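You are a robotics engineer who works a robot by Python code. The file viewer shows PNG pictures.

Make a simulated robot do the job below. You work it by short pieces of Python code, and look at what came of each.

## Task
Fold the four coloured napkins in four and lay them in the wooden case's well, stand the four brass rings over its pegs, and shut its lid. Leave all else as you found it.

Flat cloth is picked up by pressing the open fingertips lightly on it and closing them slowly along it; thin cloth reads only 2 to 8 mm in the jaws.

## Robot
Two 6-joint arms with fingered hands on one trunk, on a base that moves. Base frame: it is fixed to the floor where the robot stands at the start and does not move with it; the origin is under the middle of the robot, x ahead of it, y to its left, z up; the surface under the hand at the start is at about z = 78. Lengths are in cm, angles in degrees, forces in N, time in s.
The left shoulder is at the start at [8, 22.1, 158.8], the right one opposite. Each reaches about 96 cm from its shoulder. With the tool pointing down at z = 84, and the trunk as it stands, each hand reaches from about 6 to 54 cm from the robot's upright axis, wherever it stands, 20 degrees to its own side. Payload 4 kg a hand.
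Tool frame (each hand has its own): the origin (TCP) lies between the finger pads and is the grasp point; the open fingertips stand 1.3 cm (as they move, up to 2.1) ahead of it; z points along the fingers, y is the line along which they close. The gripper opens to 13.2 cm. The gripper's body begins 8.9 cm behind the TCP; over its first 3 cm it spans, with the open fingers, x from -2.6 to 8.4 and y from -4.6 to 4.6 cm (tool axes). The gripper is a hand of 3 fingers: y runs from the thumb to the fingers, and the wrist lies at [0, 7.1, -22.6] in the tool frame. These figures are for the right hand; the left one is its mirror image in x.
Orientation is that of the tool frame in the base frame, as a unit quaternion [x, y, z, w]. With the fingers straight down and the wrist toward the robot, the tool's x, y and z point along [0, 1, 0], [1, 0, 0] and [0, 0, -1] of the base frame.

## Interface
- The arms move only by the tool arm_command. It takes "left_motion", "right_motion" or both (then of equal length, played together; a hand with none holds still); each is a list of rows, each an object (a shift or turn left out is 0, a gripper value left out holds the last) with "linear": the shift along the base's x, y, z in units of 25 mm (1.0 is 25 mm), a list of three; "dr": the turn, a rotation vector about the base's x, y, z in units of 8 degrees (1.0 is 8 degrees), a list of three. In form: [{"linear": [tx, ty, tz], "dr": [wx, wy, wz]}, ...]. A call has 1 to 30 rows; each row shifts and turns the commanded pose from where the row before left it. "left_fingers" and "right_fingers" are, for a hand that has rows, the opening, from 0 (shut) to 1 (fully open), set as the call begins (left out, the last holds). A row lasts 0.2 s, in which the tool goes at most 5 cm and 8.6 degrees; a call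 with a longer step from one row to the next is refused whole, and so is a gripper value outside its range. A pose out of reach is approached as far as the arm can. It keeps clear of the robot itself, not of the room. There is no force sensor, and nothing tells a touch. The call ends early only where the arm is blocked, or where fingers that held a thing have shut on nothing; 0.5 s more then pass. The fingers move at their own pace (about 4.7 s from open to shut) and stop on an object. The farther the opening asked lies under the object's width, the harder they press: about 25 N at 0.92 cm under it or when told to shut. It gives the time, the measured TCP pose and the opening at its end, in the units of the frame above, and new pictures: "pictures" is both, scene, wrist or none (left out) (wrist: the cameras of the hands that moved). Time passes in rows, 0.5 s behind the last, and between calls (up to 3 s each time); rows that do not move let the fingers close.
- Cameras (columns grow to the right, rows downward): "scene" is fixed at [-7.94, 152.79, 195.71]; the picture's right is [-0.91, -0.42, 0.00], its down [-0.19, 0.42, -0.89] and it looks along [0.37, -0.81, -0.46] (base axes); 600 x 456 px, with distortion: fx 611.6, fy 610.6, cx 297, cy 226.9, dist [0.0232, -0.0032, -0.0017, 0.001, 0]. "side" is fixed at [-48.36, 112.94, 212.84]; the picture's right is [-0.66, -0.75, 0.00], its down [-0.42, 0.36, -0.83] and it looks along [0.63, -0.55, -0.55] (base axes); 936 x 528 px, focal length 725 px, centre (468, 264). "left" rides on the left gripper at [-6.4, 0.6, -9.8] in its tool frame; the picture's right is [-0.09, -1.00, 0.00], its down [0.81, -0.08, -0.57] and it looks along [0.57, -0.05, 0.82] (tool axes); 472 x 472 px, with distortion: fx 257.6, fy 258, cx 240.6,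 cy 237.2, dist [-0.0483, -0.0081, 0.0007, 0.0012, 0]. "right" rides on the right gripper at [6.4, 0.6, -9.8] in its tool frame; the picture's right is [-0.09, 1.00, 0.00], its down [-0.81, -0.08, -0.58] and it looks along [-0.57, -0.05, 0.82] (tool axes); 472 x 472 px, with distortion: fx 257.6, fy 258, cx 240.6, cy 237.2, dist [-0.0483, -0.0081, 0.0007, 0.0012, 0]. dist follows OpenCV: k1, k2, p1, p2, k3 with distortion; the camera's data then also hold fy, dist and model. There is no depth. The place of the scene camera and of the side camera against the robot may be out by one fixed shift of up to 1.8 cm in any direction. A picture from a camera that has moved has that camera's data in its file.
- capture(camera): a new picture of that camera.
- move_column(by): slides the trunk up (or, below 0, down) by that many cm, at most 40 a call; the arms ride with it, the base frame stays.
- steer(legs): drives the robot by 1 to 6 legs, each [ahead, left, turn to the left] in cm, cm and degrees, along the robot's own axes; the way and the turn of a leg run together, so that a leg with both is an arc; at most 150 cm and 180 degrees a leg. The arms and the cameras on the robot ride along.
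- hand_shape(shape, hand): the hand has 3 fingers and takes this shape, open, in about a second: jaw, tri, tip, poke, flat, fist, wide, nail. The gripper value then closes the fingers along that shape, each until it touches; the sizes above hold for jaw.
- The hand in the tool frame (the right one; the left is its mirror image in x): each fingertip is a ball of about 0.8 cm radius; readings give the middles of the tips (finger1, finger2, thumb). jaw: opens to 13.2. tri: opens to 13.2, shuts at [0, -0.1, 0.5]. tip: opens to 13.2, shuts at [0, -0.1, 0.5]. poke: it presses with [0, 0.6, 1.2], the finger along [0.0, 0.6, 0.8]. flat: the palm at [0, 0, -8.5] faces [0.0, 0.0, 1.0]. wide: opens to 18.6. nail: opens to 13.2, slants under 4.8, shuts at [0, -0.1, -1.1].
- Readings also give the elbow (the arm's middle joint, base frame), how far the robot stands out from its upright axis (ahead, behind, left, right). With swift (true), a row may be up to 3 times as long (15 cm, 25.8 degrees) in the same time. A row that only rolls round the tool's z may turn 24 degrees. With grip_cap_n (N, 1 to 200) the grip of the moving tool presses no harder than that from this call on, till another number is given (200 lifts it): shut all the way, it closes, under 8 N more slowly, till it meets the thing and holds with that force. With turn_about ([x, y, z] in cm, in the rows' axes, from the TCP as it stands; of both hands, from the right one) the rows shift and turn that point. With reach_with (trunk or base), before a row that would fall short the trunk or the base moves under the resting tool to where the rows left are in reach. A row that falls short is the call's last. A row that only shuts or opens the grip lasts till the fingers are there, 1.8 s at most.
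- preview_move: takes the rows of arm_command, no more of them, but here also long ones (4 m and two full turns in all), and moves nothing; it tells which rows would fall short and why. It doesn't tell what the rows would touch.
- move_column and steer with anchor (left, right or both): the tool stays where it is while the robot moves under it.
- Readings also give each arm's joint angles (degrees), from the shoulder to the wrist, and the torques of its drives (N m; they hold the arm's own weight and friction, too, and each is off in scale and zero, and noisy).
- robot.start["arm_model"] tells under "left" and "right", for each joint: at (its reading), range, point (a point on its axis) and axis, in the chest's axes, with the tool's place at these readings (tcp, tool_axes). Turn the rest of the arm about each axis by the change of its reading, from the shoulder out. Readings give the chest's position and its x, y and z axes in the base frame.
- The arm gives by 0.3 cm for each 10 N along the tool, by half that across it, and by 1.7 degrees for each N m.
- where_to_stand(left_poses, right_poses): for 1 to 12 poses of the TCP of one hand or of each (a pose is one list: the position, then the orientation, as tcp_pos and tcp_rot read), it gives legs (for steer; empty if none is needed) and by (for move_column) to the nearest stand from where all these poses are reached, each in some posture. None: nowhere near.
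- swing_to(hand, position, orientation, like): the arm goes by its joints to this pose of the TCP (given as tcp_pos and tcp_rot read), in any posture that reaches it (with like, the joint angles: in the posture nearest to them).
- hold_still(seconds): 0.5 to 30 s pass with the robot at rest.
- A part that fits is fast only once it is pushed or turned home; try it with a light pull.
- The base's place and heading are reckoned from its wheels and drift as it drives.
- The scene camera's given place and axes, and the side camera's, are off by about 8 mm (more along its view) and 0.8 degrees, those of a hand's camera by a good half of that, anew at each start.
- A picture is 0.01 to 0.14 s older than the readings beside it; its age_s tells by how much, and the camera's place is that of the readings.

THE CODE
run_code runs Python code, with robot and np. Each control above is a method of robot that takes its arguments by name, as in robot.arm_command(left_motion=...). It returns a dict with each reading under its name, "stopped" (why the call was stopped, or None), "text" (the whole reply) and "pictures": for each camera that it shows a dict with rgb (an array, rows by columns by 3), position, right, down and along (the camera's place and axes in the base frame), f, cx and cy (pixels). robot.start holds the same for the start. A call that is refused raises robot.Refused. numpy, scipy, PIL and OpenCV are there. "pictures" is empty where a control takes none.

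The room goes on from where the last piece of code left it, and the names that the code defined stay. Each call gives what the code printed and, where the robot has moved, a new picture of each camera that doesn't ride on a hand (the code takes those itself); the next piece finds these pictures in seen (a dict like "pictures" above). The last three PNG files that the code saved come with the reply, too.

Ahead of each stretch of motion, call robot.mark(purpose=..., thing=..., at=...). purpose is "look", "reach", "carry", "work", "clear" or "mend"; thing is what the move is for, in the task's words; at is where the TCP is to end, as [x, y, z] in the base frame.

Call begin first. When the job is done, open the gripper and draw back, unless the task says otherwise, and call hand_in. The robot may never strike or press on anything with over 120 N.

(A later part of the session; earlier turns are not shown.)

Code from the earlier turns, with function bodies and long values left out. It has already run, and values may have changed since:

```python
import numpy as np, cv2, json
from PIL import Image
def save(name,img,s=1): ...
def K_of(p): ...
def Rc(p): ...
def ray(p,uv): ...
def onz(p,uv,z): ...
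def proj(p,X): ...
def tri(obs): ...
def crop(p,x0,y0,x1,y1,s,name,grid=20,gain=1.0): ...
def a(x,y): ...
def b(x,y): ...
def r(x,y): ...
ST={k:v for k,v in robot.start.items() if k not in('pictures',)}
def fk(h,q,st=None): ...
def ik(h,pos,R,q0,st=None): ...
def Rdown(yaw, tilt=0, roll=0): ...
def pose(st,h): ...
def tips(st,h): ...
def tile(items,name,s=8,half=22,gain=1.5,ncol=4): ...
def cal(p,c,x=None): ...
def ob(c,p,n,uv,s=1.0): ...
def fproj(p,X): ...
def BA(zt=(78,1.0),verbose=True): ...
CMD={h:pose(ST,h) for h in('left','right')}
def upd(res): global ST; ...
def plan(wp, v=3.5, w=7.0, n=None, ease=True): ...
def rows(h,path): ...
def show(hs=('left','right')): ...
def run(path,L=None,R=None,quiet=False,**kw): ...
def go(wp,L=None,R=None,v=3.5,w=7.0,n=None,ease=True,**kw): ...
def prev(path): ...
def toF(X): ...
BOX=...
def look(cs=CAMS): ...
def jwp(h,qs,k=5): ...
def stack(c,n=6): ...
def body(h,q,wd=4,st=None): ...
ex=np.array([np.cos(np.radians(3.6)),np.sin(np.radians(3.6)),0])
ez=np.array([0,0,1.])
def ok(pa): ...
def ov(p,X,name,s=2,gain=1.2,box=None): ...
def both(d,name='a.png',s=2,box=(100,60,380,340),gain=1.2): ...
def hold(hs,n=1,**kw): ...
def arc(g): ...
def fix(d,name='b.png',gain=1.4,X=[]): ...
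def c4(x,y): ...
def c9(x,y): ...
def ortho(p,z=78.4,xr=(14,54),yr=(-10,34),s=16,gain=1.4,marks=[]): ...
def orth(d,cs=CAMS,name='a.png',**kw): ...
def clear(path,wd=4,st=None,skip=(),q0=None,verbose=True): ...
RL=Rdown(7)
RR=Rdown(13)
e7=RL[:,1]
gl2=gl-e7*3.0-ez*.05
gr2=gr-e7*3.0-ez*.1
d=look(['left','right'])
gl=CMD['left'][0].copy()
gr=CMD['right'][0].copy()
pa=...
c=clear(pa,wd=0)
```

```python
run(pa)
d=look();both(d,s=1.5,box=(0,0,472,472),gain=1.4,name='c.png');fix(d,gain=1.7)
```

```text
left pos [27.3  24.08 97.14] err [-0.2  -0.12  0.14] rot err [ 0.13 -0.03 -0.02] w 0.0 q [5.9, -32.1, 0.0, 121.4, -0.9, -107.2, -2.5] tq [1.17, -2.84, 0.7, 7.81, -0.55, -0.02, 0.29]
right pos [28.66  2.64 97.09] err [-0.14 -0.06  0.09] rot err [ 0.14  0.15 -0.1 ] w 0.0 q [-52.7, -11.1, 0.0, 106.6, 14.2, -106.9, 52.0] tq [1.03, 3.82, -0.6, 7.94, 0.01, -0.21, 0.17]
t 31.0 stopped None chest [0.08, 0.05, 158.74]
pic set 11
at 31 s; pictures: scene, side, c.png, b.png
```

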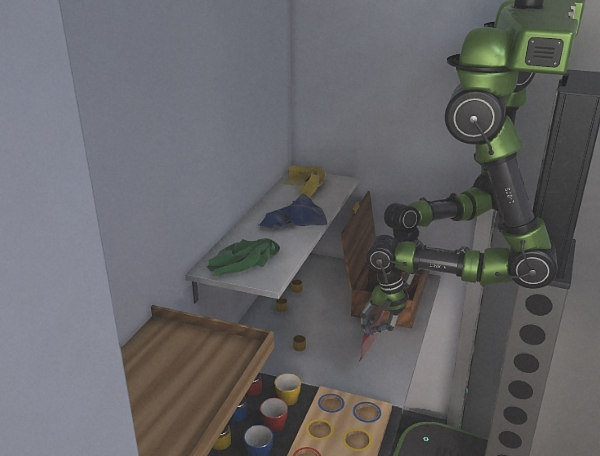

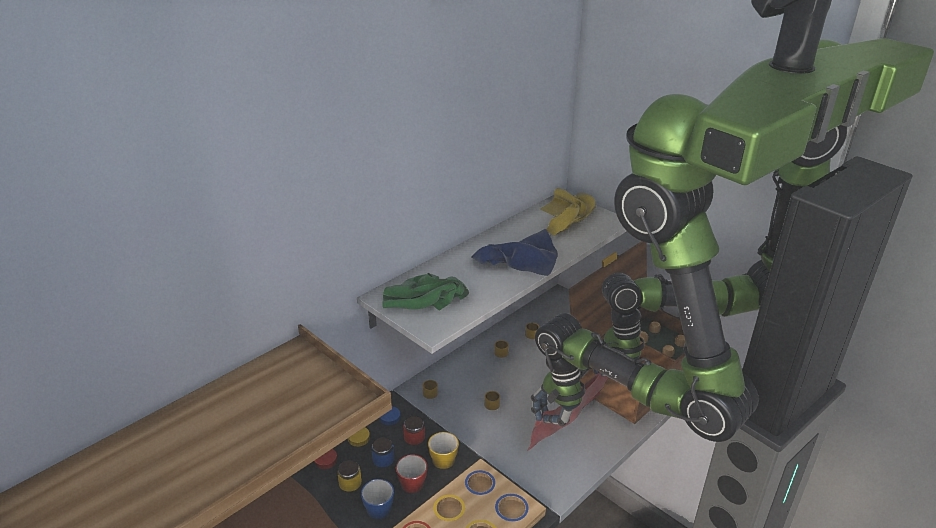

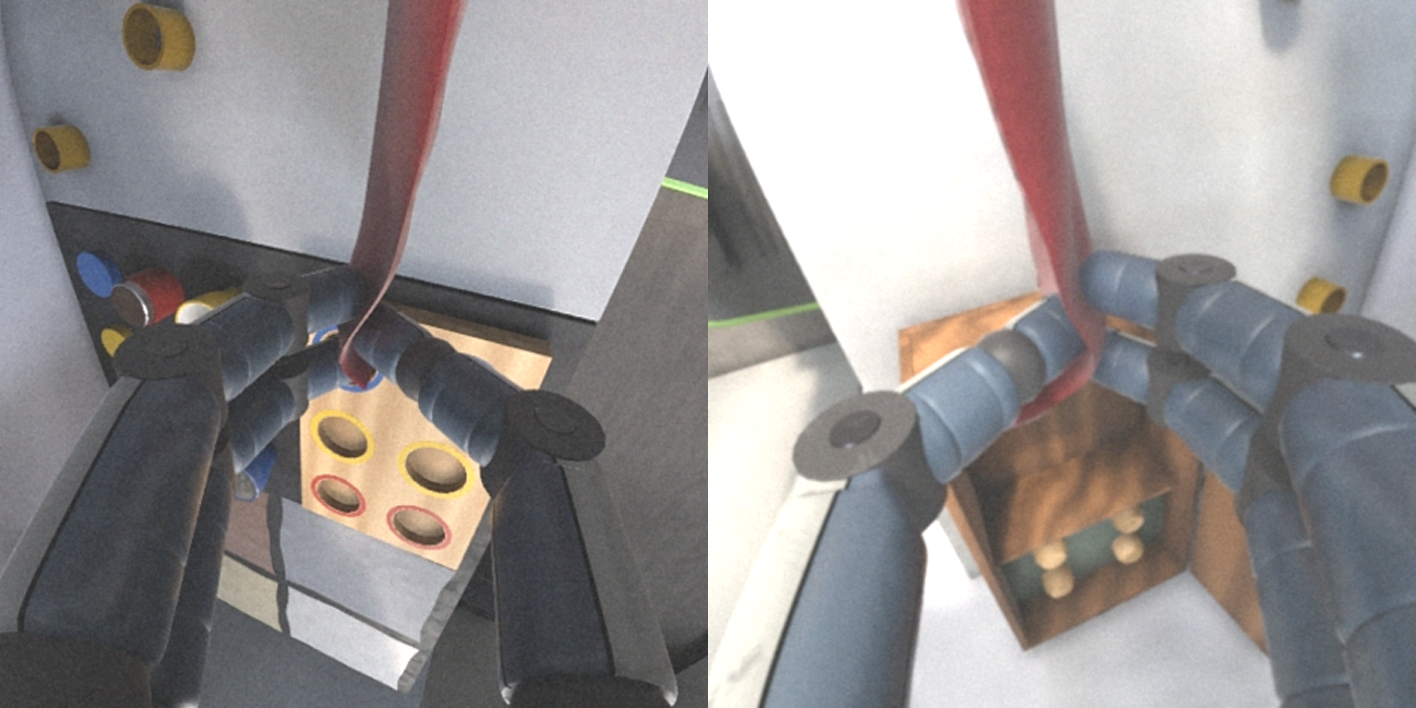

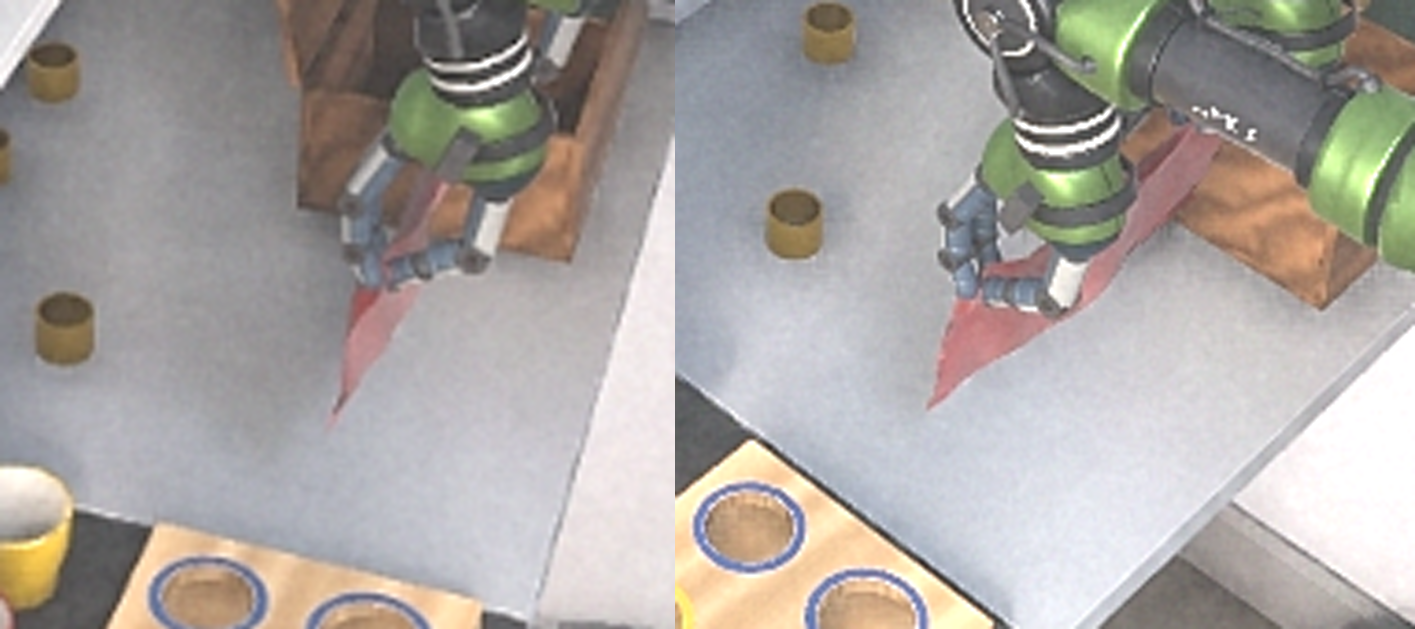

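```python
def fs(x,y): return (285+x/4.5-.5,270+y/4.5-.5)
def fd(x,y): return (460+(x-675)/3.7-.5,340+y/3.7-.5)
Sx=cal(stack('scene'),'scene');Dx=cal(stack('side'),'side')
print(tri([(Sx,fs(327,432)),(Dx,fd(927,409))]))
crop(Sx,340,295,400,375,13,'a.png',gain=1.7,grid=10);crop(Dx,515,365,615,460,11,'b.png',gain=1.7,grid=10)
pl_=stack('left');pr_=stack('right')
Image.fromarray(np.hstack([ov(pl_,[],None,3.5,1.8,(170,0,350,280)),ov(pr_,[],None,3.5,1.1,(130,0,310,280))])).save('c.png')
```

```text
(array([29.98, 25.53, 84.74]), [0.03, 0.03])
at 31 s; pictures: a.png, b.png, c.png
```

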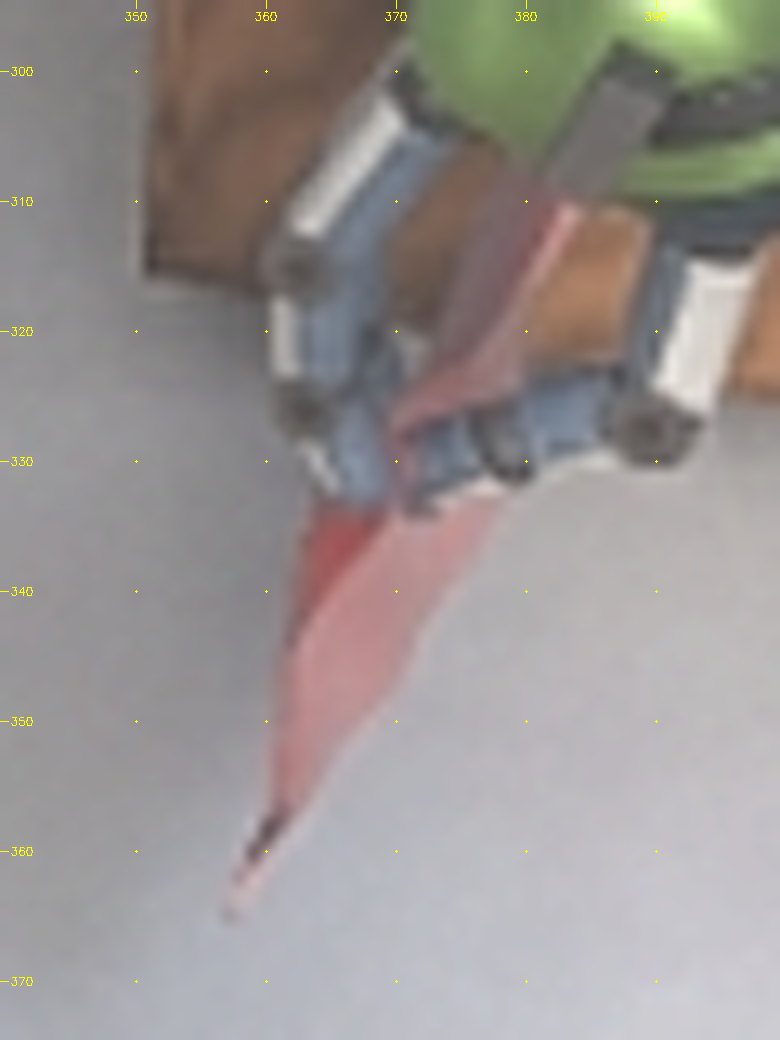

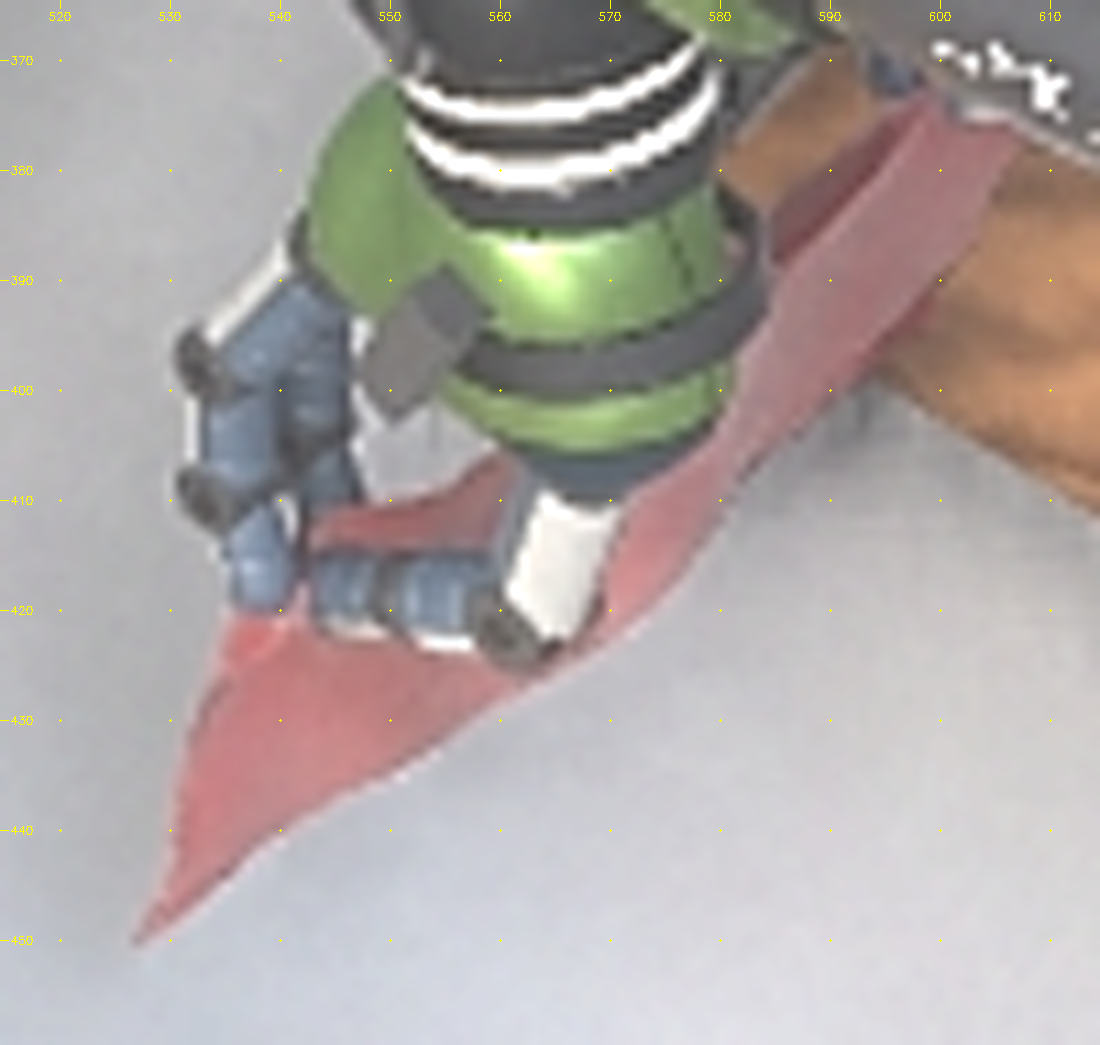

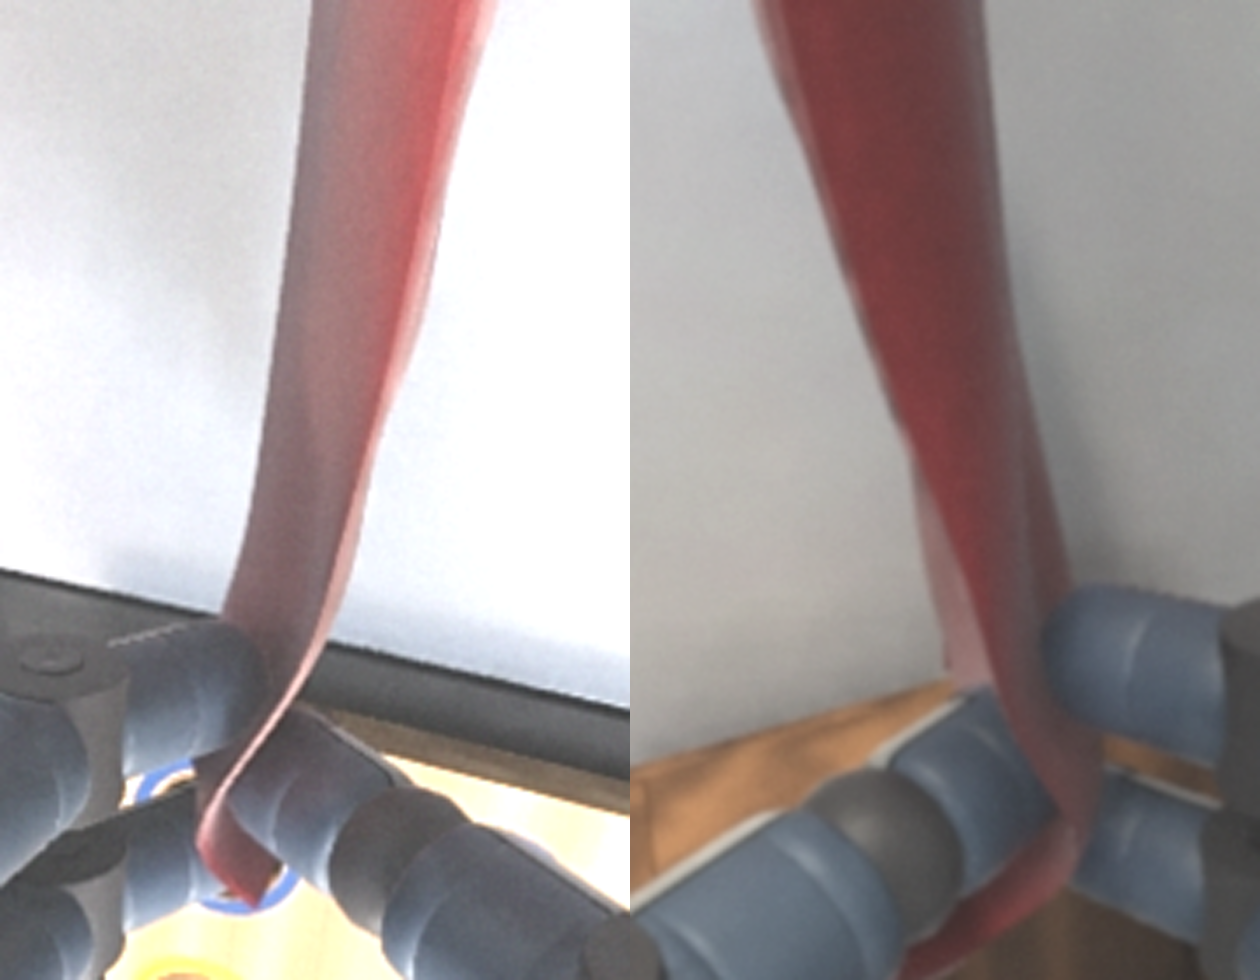

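```python
robot.mark(purpose='work',thing='red napkin, lay the half fold down',at=[25.5,3,80.6])
def lay(g0,dy):
    b_=np.array([0,0,0.]);o=np.array([g0,dy,0.])
    return [(o+ex*0+ez*94.0,Rdown(3.6,22)),(o-ex*2.2+ez*90.2,Rdown(3.6,21)),(o-ex*7+ez*85.5,Rdown(3.6,20)),(o-ex*13+ez*80.5,Rdown(3.6,18))]
pa=plan({'left':lay(37.2,25.3),'right':lay(38.6,3.7)},v=2.0)
c=clear(pa,wd=0);print(c)
if ok(pa) and c>1:
    run(pa)
    d=look();both(d,s=1.5,box=(0,0,472,472),gain=1.4,name='c.png');orth(d)
```

```text
left 18 rows ikerr 0.0 qend [  9. -25.   0.  88.  -2. -85.  -5.] maxdq 4.0 {}
right 18 rows ikerr 0.0 qend [-55.  -5.   0.  72.  17. -81.  47.] maxdq 4.0 {}
between arms (4.4, 'cam', 'cam', 2)
4.4
left pos [23.99 24.35 80.63] err [-0.24 -0.13  0.13] rot err [ 0.17 -0.31  0.03] w 0.0 q [8.0, -25.9, 0.0, 88.6, -1.7, -84.3, -3.9] tq [0.45, -1.43, 0.37, 6.28, -0.69, -0.1, 0.47]
right pos [25.55  2.8  80.55] err [-0.08 -0.08  0.05] rot err [ 0.03 -0.15 -0.15] w 0.0 q [-55.3, -5.5, 0.0, 72.5, 17.2, -81.4, 47.0] tq [1.52, 3.23, -0.56, 5.96, 0.02, -0.48, 0.25]
t 35.4 stopped None chest [0.08, 0.06, 158.74]
pic set 12
at 35 s; pictures: scene, side, c.png, a.png
```

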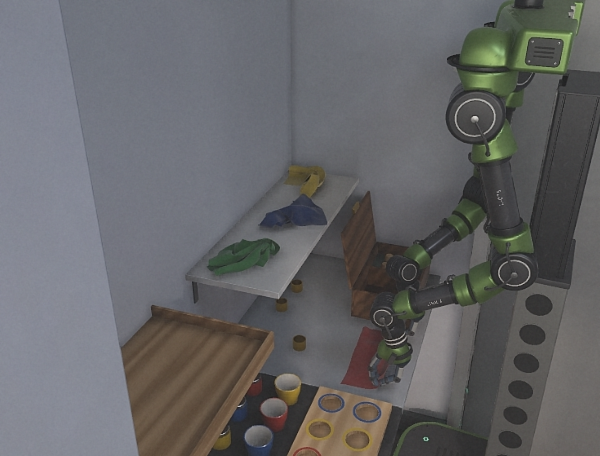

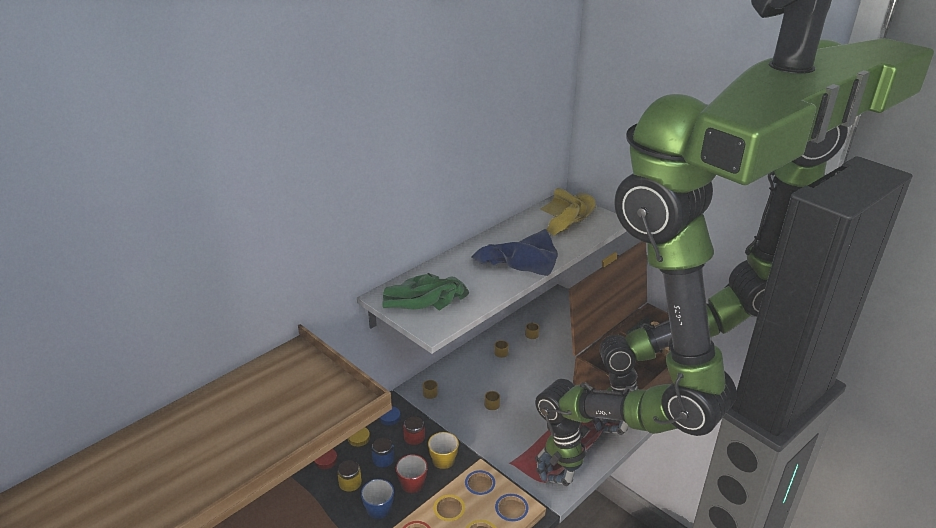

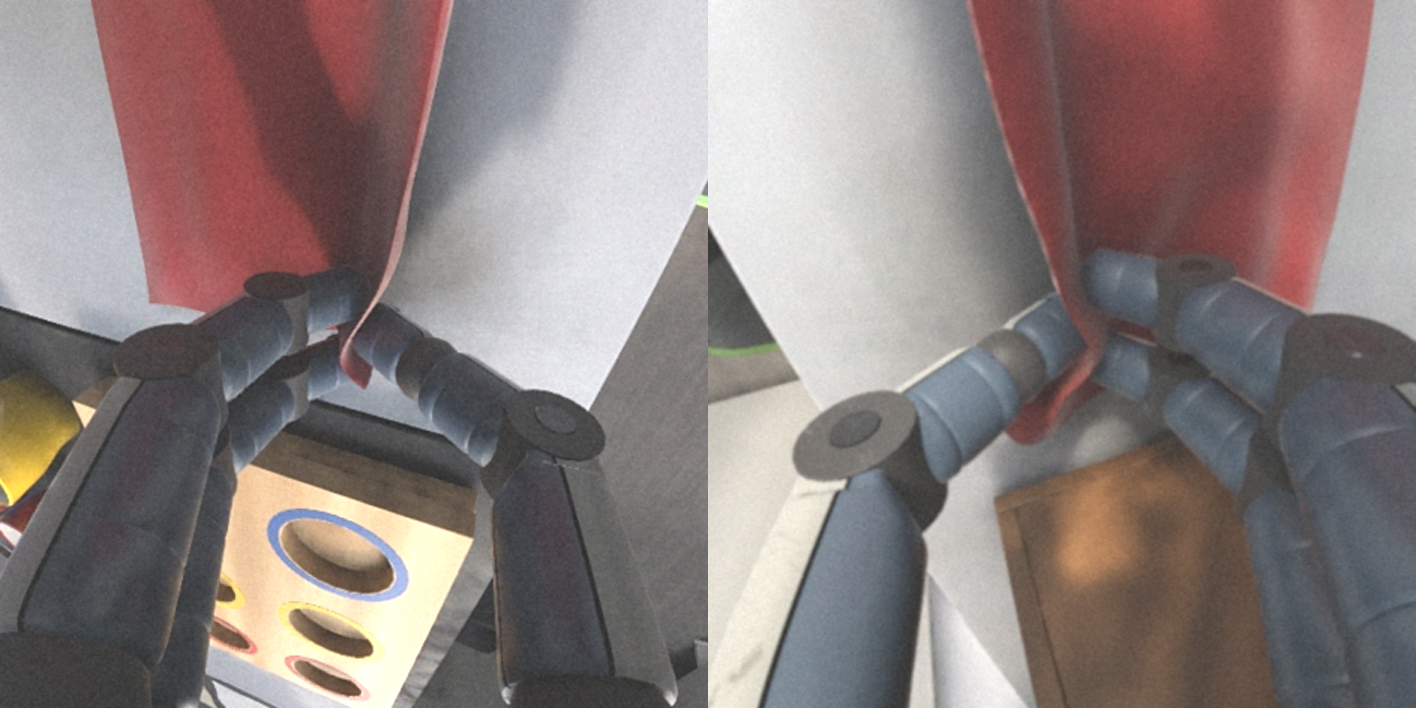

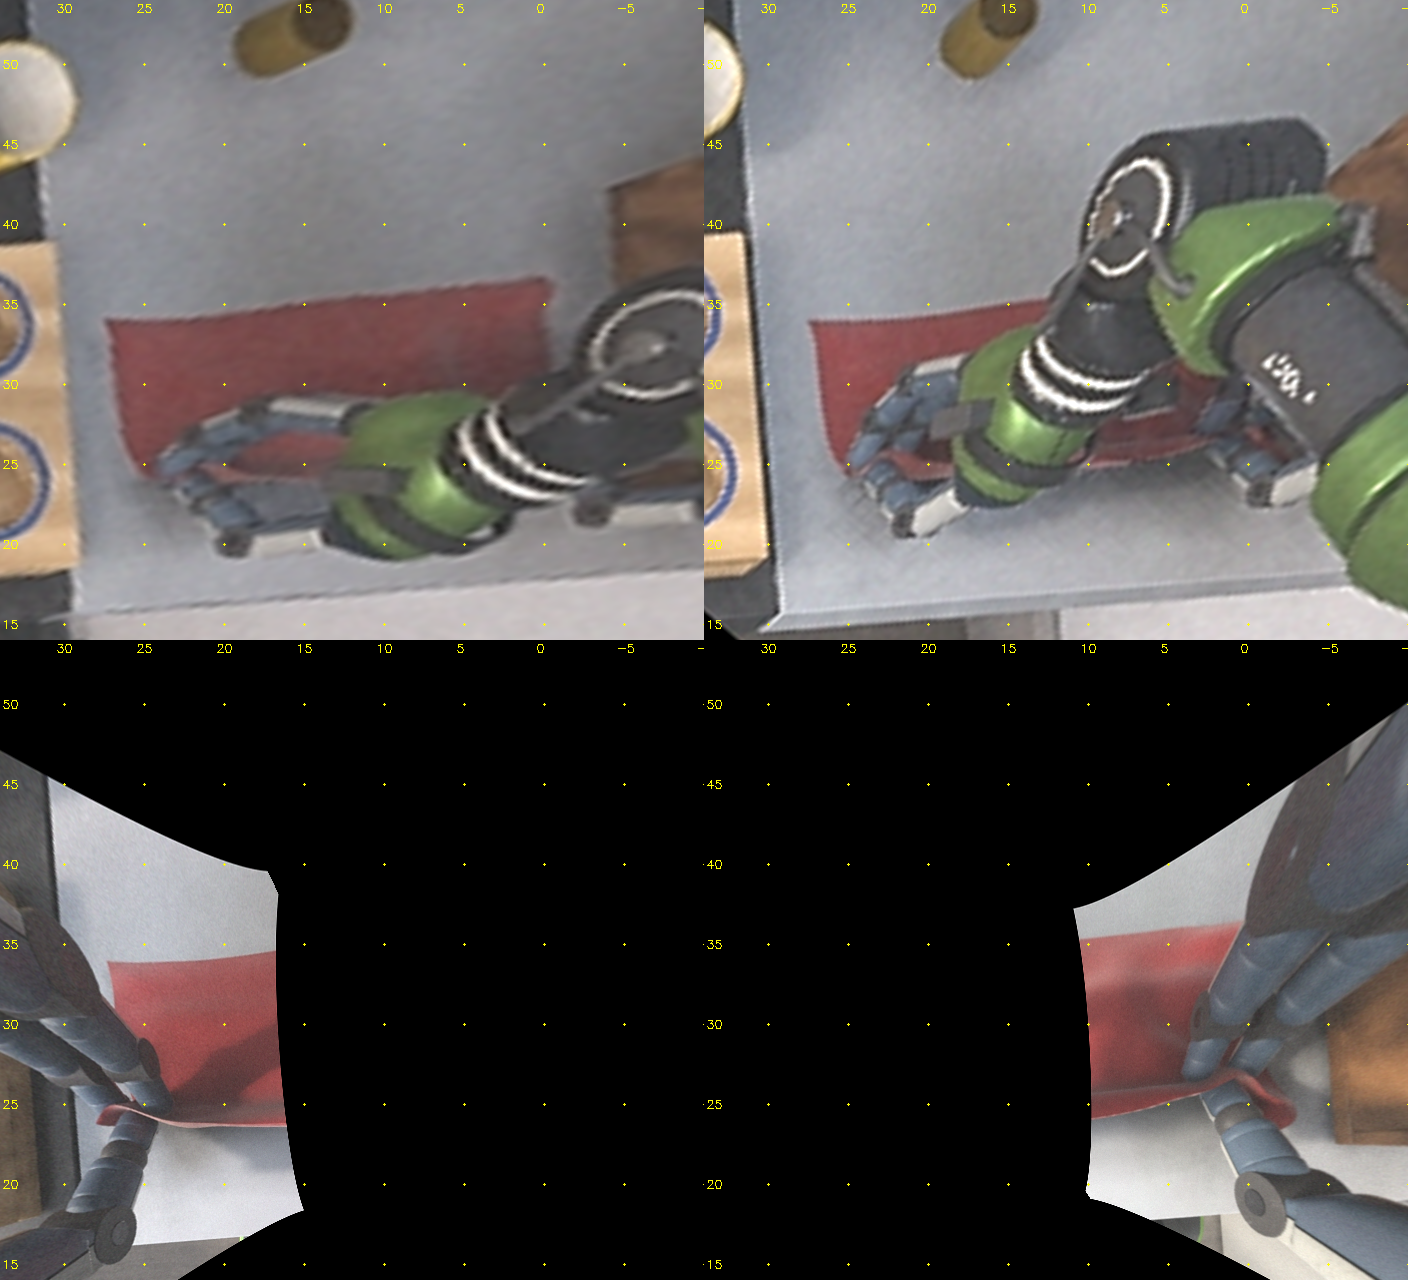

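```python
robot.mark(purpose='clear',thing='red napkin',at=[23,2.7,85])
pa=plan({h:[(CMD[h][0]+ez*.3-ex*.6,Rdown(3.6,17)),(CMD[h][0]+ez*1.0-ex*2.6,Rdown(3.6,13)),(CMD[h][0]+ez*3.5-ex*3,Rdown(3.6,10))] for h in('left','right')},v=.9)
for h in pa: pa[h]=[CMD[h]]*3+pa[h]
if ok(pa):
    run(pa,L=4,R=4)
    d=look();both(d,s=1.5,box=(0,0,472,472),gain=1.4,name='c.png');orth(d)
```

```text
left pos [21.12 24.23 84.18] err [-0.11 -0.07  0.18] rot err [-0.15 -0.07 -0.03] w 4.0 q [8.5, -27.8, 0.0, 96.2, -2.3, -98.2, -4.6] tq [1.31, -1.57, 0.38, 7.44, -0.25, -0.39, 0.19]
right pos [22.5   2.57 84.08] err [-0.13 -0.13  0.08] rot err [-0.22 -0.32 -0.04] w 4.1 q [-55.1, -7.7, 0.0, 80.9, 22.7, -92.6, 48.7] tq [0.79, 3.7, -0.32, 8.05, 0.45, -0.21, 0.03]
t 39.5 stopped None chest [0.07, 0.05, 158.74]
pic set 13
at 39 s; pictures: scene, side, c.png, a.png
```

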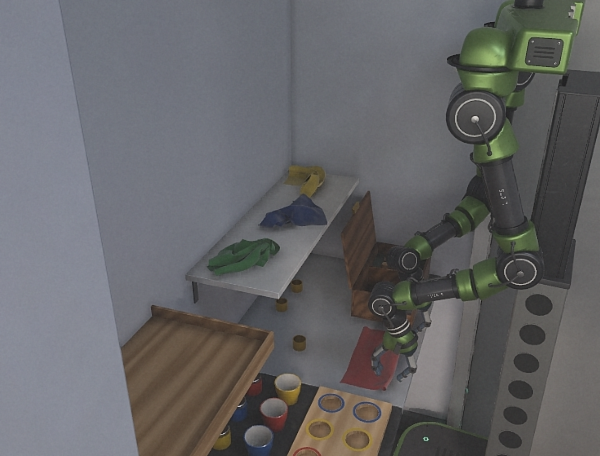

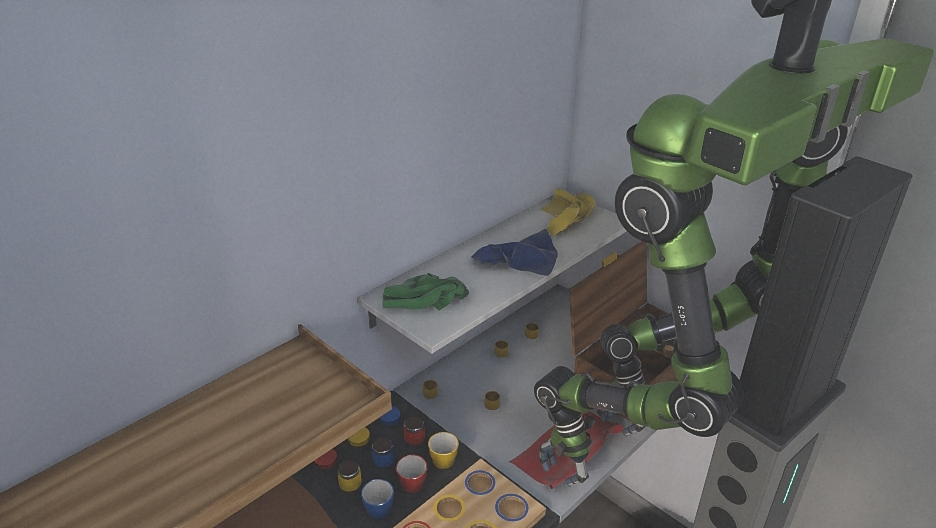

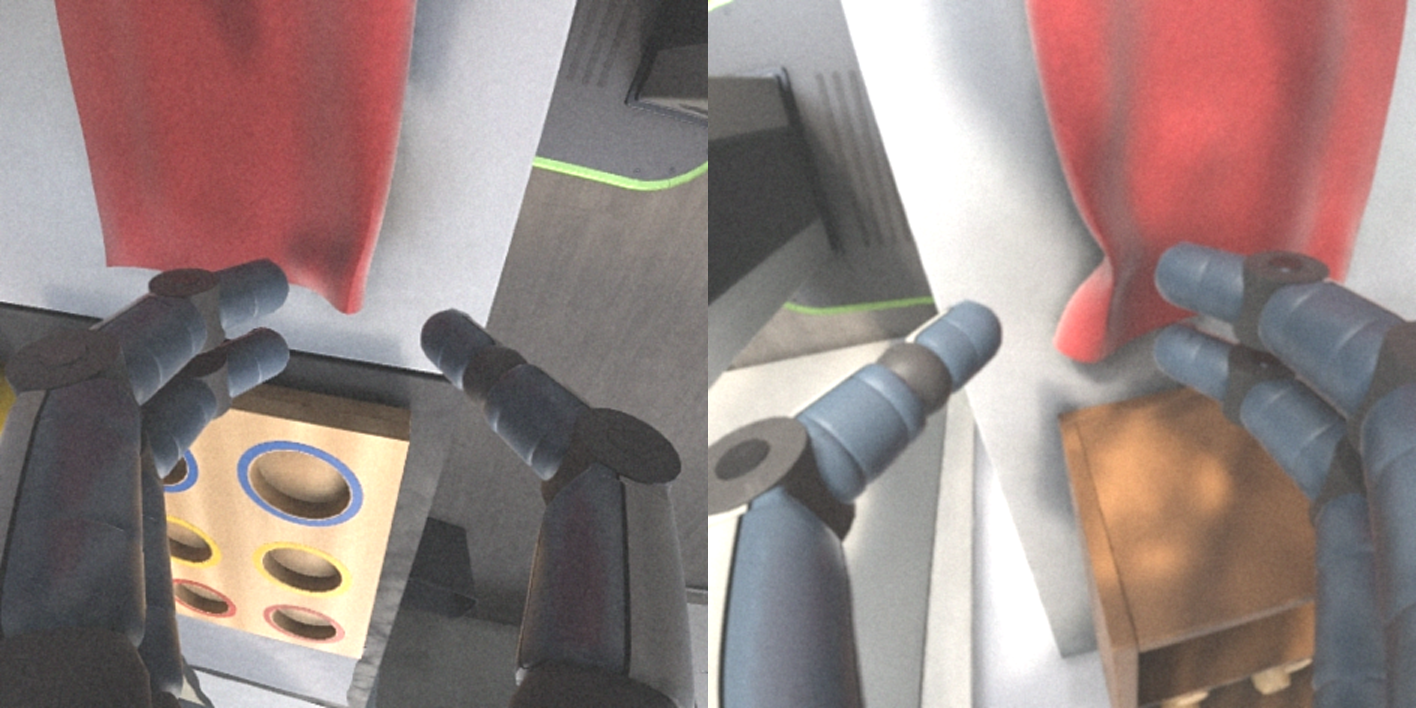

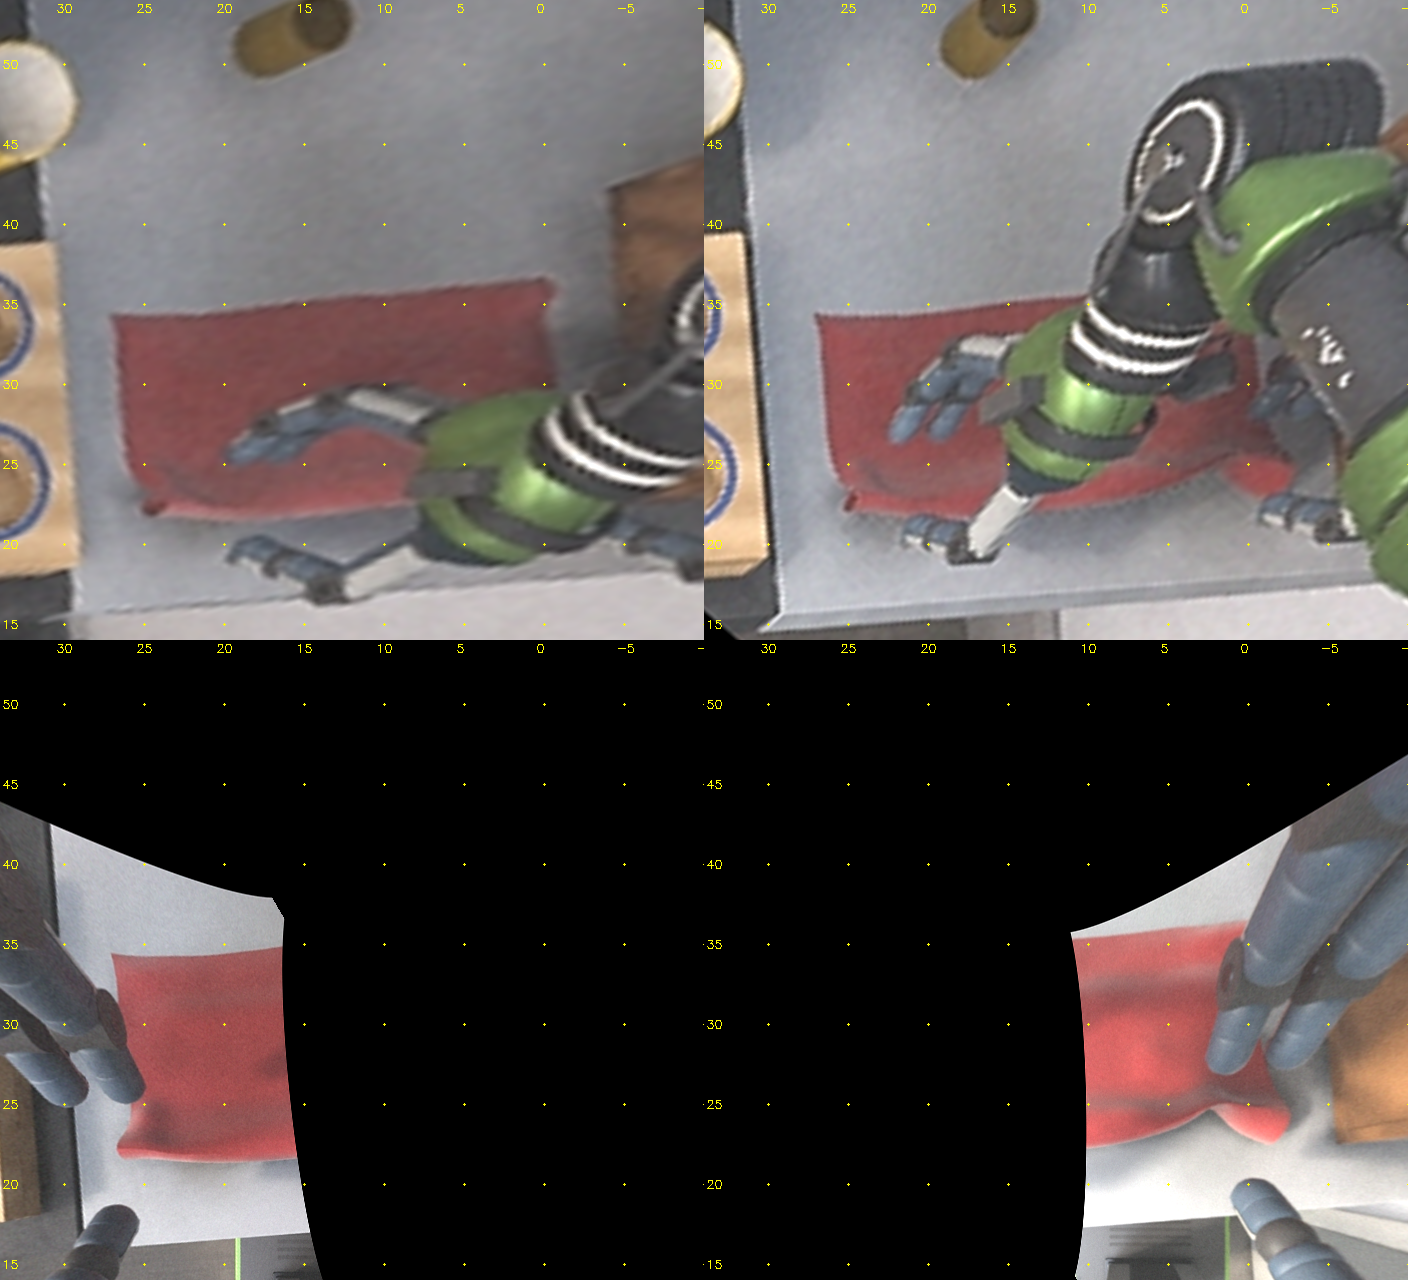

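```python
robot.mark(purpose='mend',thing='red napkin, jutting top layer',at=[34.3,1.9,79.3])
R4=Rdown(4.4);e4=R4[:,1];n4=R4[:,0]
cl=np.array([34.35,27.0,0]);cr=np.array([36.5,-0.4,0])
gl=cl-e4*2.0-n4*2.3+ez*79.2;gr=cr-e4*2.0+n4*2.5+ez*79.25
RRr=Rdown(8)
pa=plan({'left':[(gl+ez*4.3-e4*3,Rdown(4.4,3)),(gl+ez*1.6,R4)],'right':[(gr+ez*4.3-e4*3,Rdown(7,3)),(gr+ez*1.6,RRr)]},v=2.5)
c=clear(pa,wd=2);print(c)
if ok(pa) and c>1:
    run(pa,L=2.1,R=2.1)
    d=look(['left','right'])
    ims=[]
    for h in('left','right'):
        t2=tips(ST,h);t2[:,2]=78.3
        ims.append(ov(cal(d[h],h),t2,None,2.5,1.4,(100,60,380,340)))
    Image.fromarray(np.hstack(ims)).save('a.png')
```

```text
left 7 rows ikerr 0.0 qend [   6.   -2.    0.   67.   -1. -105.   -1.] maxdq 8.0 {}
right 7 rows ikerr 0.0 qend [-37.  16.   0.  44.  18. -96.  25.] maxdq 11.0 {'lid_hi': (2.5, 'wrist', 6), 'lid_lo': (3.5, 'flange', 6), 'case': (3.8, 'flange', 6)}
between arms (4.7, 'cam', 'cam', 0)
2.476707637981339
left pos [32.47 24.47 80.98] err [-0.06 -0.08  0.18] rot err [-0.   -0.   -0.27] w 2.27 q [5.1, -3.0, 0.0, 68.8, -0.8, -105.7, -1.0] tq [0.69, 5.63, 0.57, 6.96, -0.16, -0.37, 0.18]
right pos [34.24  1.88 80.87] err [-0.07 -0.06  0.02] rot err [-0.    0.    0.03] w 1.87 q [-36.9, 15.1, 0.0, 45.7, 18.2, -96.6, 25.1] tq [0.89, 8.45, -0.35, 6.76, 0.33, -0.33, 0.02]
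t 41.4 stopped None chest [0.26, 0.1, 158.74]
pic set 14
at 41 s; pictures: scene, side, a.png
```

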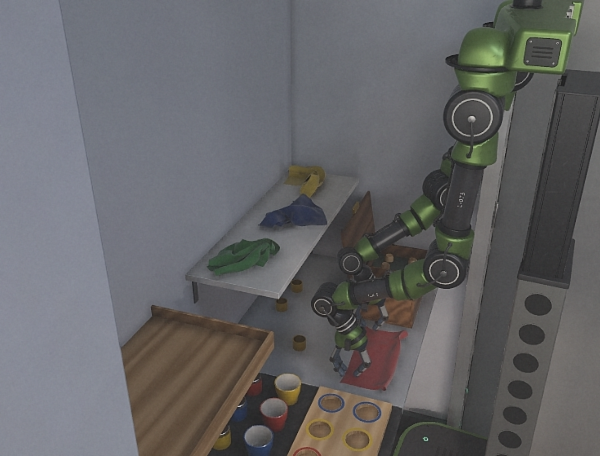

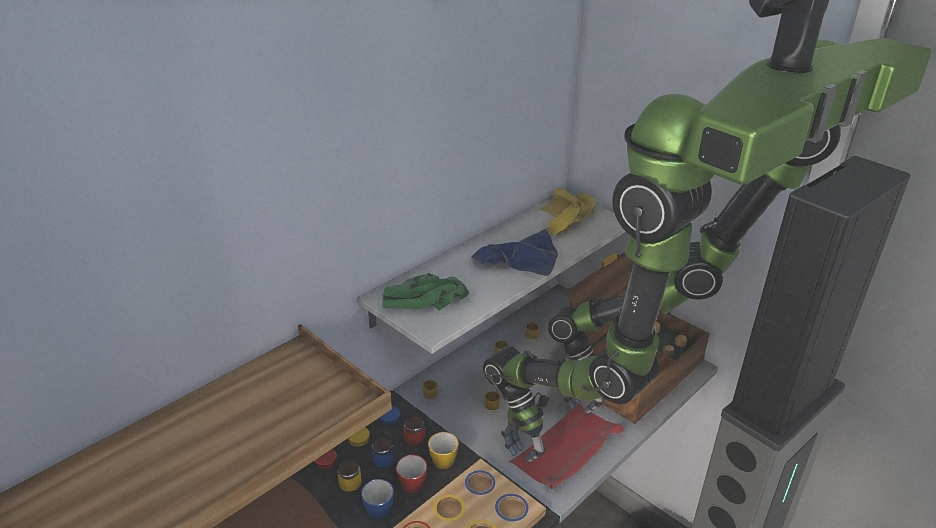

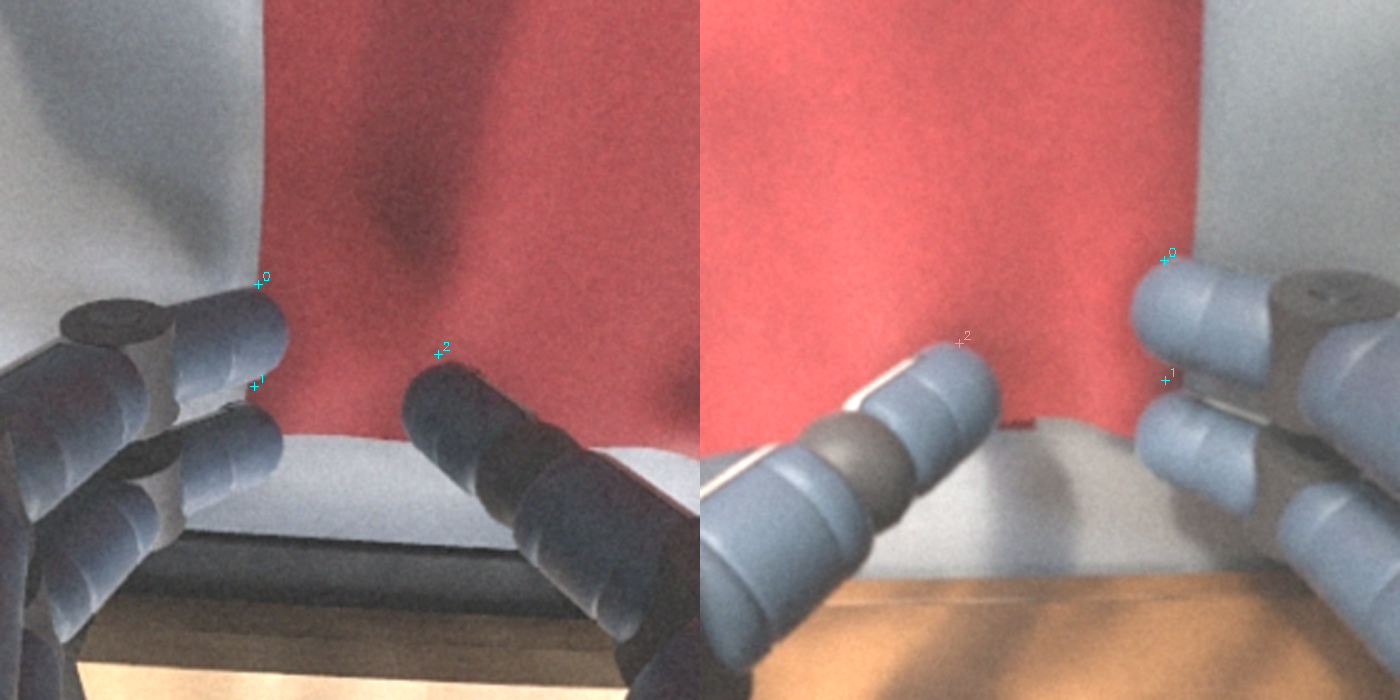

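```python
gl=gl-e4*.2;gr=gr+e4*.4
go({'left':[(gl,R4)],'right':[(gr,RRr)]},n=3)
hold(['left','right'],3,L=0,R=0)
d=look(['left','right']);both(d,s=2.5,gain=1.4,name='c.png')
pa=plan({'left':[(gl+ez*3.5-e4*1.5,Rdown(4.4,2)),(gl+ez*8-e4*8,Rdown(4.4,5))],'right':[(gr+ez*3.5-e4*1.5,Rdown(7,2)),(gr+ez*8-e4*8,Rdown(5,5))]},v=2)
if ok(pa):
    run(pa)
    d=look();both(d,s=1.5,box=(0,0,472,472),gain=1.4,name='a.png');fix(d,gain=1.7)
```

```text
left pos [32.28 24.48 79.49] err [-0.05 -0.06  0.29] rot err [ 0.   -0.   -0.27] w 2.3 q [5.2, -1.8, 0.0, 64.5, -0.8, -102.6, -1.0] tq [1.26, 5.97, 0.49, 5.54, -0.4, -0.14, 0.23]
right pos [34.66  1.88 79.52] err [-0.05 -0.09  0.27] rot err [-0.    0.    0.03] w 1.94 q [-36.6, 18.5, 0.0, 37.4, 17.9, -92.1, 23.4] tq [0.93, 7.77, -0.58, 4.13, 0.13, 0.03, -0.06]
t 42.5 stopped None chest [0.21, 0.09, 158.76]
STOPPED time: 45.4
left_tcp_pos: [32.27, 24.51, 79.45]
left_tcp_rot: [0.681, 0.732, 0.001, 0.001]
left_gripper_width: 0.0
left_shape: jaw
left_fingertips: [[-1.23, 0.0, 0.4], [1.19, 0.02, 0.49], [-0.05, 0.03, 0.19]]
left_joint angles: [5.2, -1.8, 0.0, 64.6, -0.8, -102.6, -1.0]
left_joint torques: [0.62, 4.64, 0.61, 6.02, -0.16, -0.44, 0.22]
left_elbow: [10.6, 22.3, 121.1]
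right_tcp_pos: [34.71, 1.91, 79.5]
right_tcp_rot: [0.656, 0.755, -0.001, -0.001]
right_gripper_width: 0.0
right_shape: jaw
right_fingertips: [[1.22, 0.46, 0.53], [-1.14, 0.32, 0.51], [-0.02, -0.56, 0.27]]
right_joint angles: [-36.6, 18.6, 0.0, 37.4, 17.9, -92.2, 23.4]
right_joint torques: [0.71, 8.43, -0.47, 6.02, 0.31, -0.39, 0.04]
right_elbow: [20.5, -12.8, 124.4]
left joints allow a turn about the tool's z of: [160.0, -170.0]
right joints allow a turn about the tool's z of: [130.0, -200.0]
trunk travel left (down, up): [-84.0, 0.0]
robot x, y, heading: [-0.27, 0.23, 0.4]
stands out: [48.0, 29.0, 30.0, 32.0]
chest position: [0.27, 0.09, 158.73]
chest axes: [[1.0, 0.0, -0.0017], [0.0, 1.0, -0.0006], [0.0017, 0.0006, 1.0]]
stopped in row 3 (left hand): the held thing left the tool; the commanded pose is now the measured one
left pos [32.27 24.51 79.45] err [0. 0. 0.] rot err [0. 0. 0.] w 0.0 q [5.2, -1.8, 0.0, 64.6, -0.8, -102.6, -1.0] tq [0.62, 4.64, 0.61, 6.02, -0.16, -0.44, 0.22]
right pos [34.71  1.91 79.5 ] err [0. 0. 0.] rot err [0. 0. 0.] w 0.0 q [-36.6, 18.6, 0.0, 37.4, 17.9, -92.2, 23.4] tq [0.71, 8.43, -0.47, 6.02, 0.31, -0.39, 0.04]
t 45.4 stopped stopped in row 3 (left hand): the held thing left the tool; the commanded pose is now the measured one chest [0.27, 0.09, 158.73]
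pic set 15
left pos [24.32 23.9  87.23] err [-0.04 -0.02  0.03] rot err [ 0.12  0.3  -0.01] w 0.0 q [5.6, -22.2, 0.0, 97.6, -0.9, -110.7, -1.3] tq [-0.13, -0.37, 0.56, 7.4, -0.08, -0.44, 0.21]
right pos [26.63  1.33 87.21] err [-0.11 -0.03 -0.04] rot err [ 0.04 -0.11 -0.13] w 0.0 q [-45.3, -4.6, 0.0, 82.7, 22.5, -104.9, 41.0] tq [0.87, 4.56, -0.57, 8.09, 0.5, -0.26, 0.06]
t 48.8 stopped None chest [0.11, 0.05, 158.74]
pic set 16
at 49 s; pictures: scene, side, c.png, a.png, b.png
```

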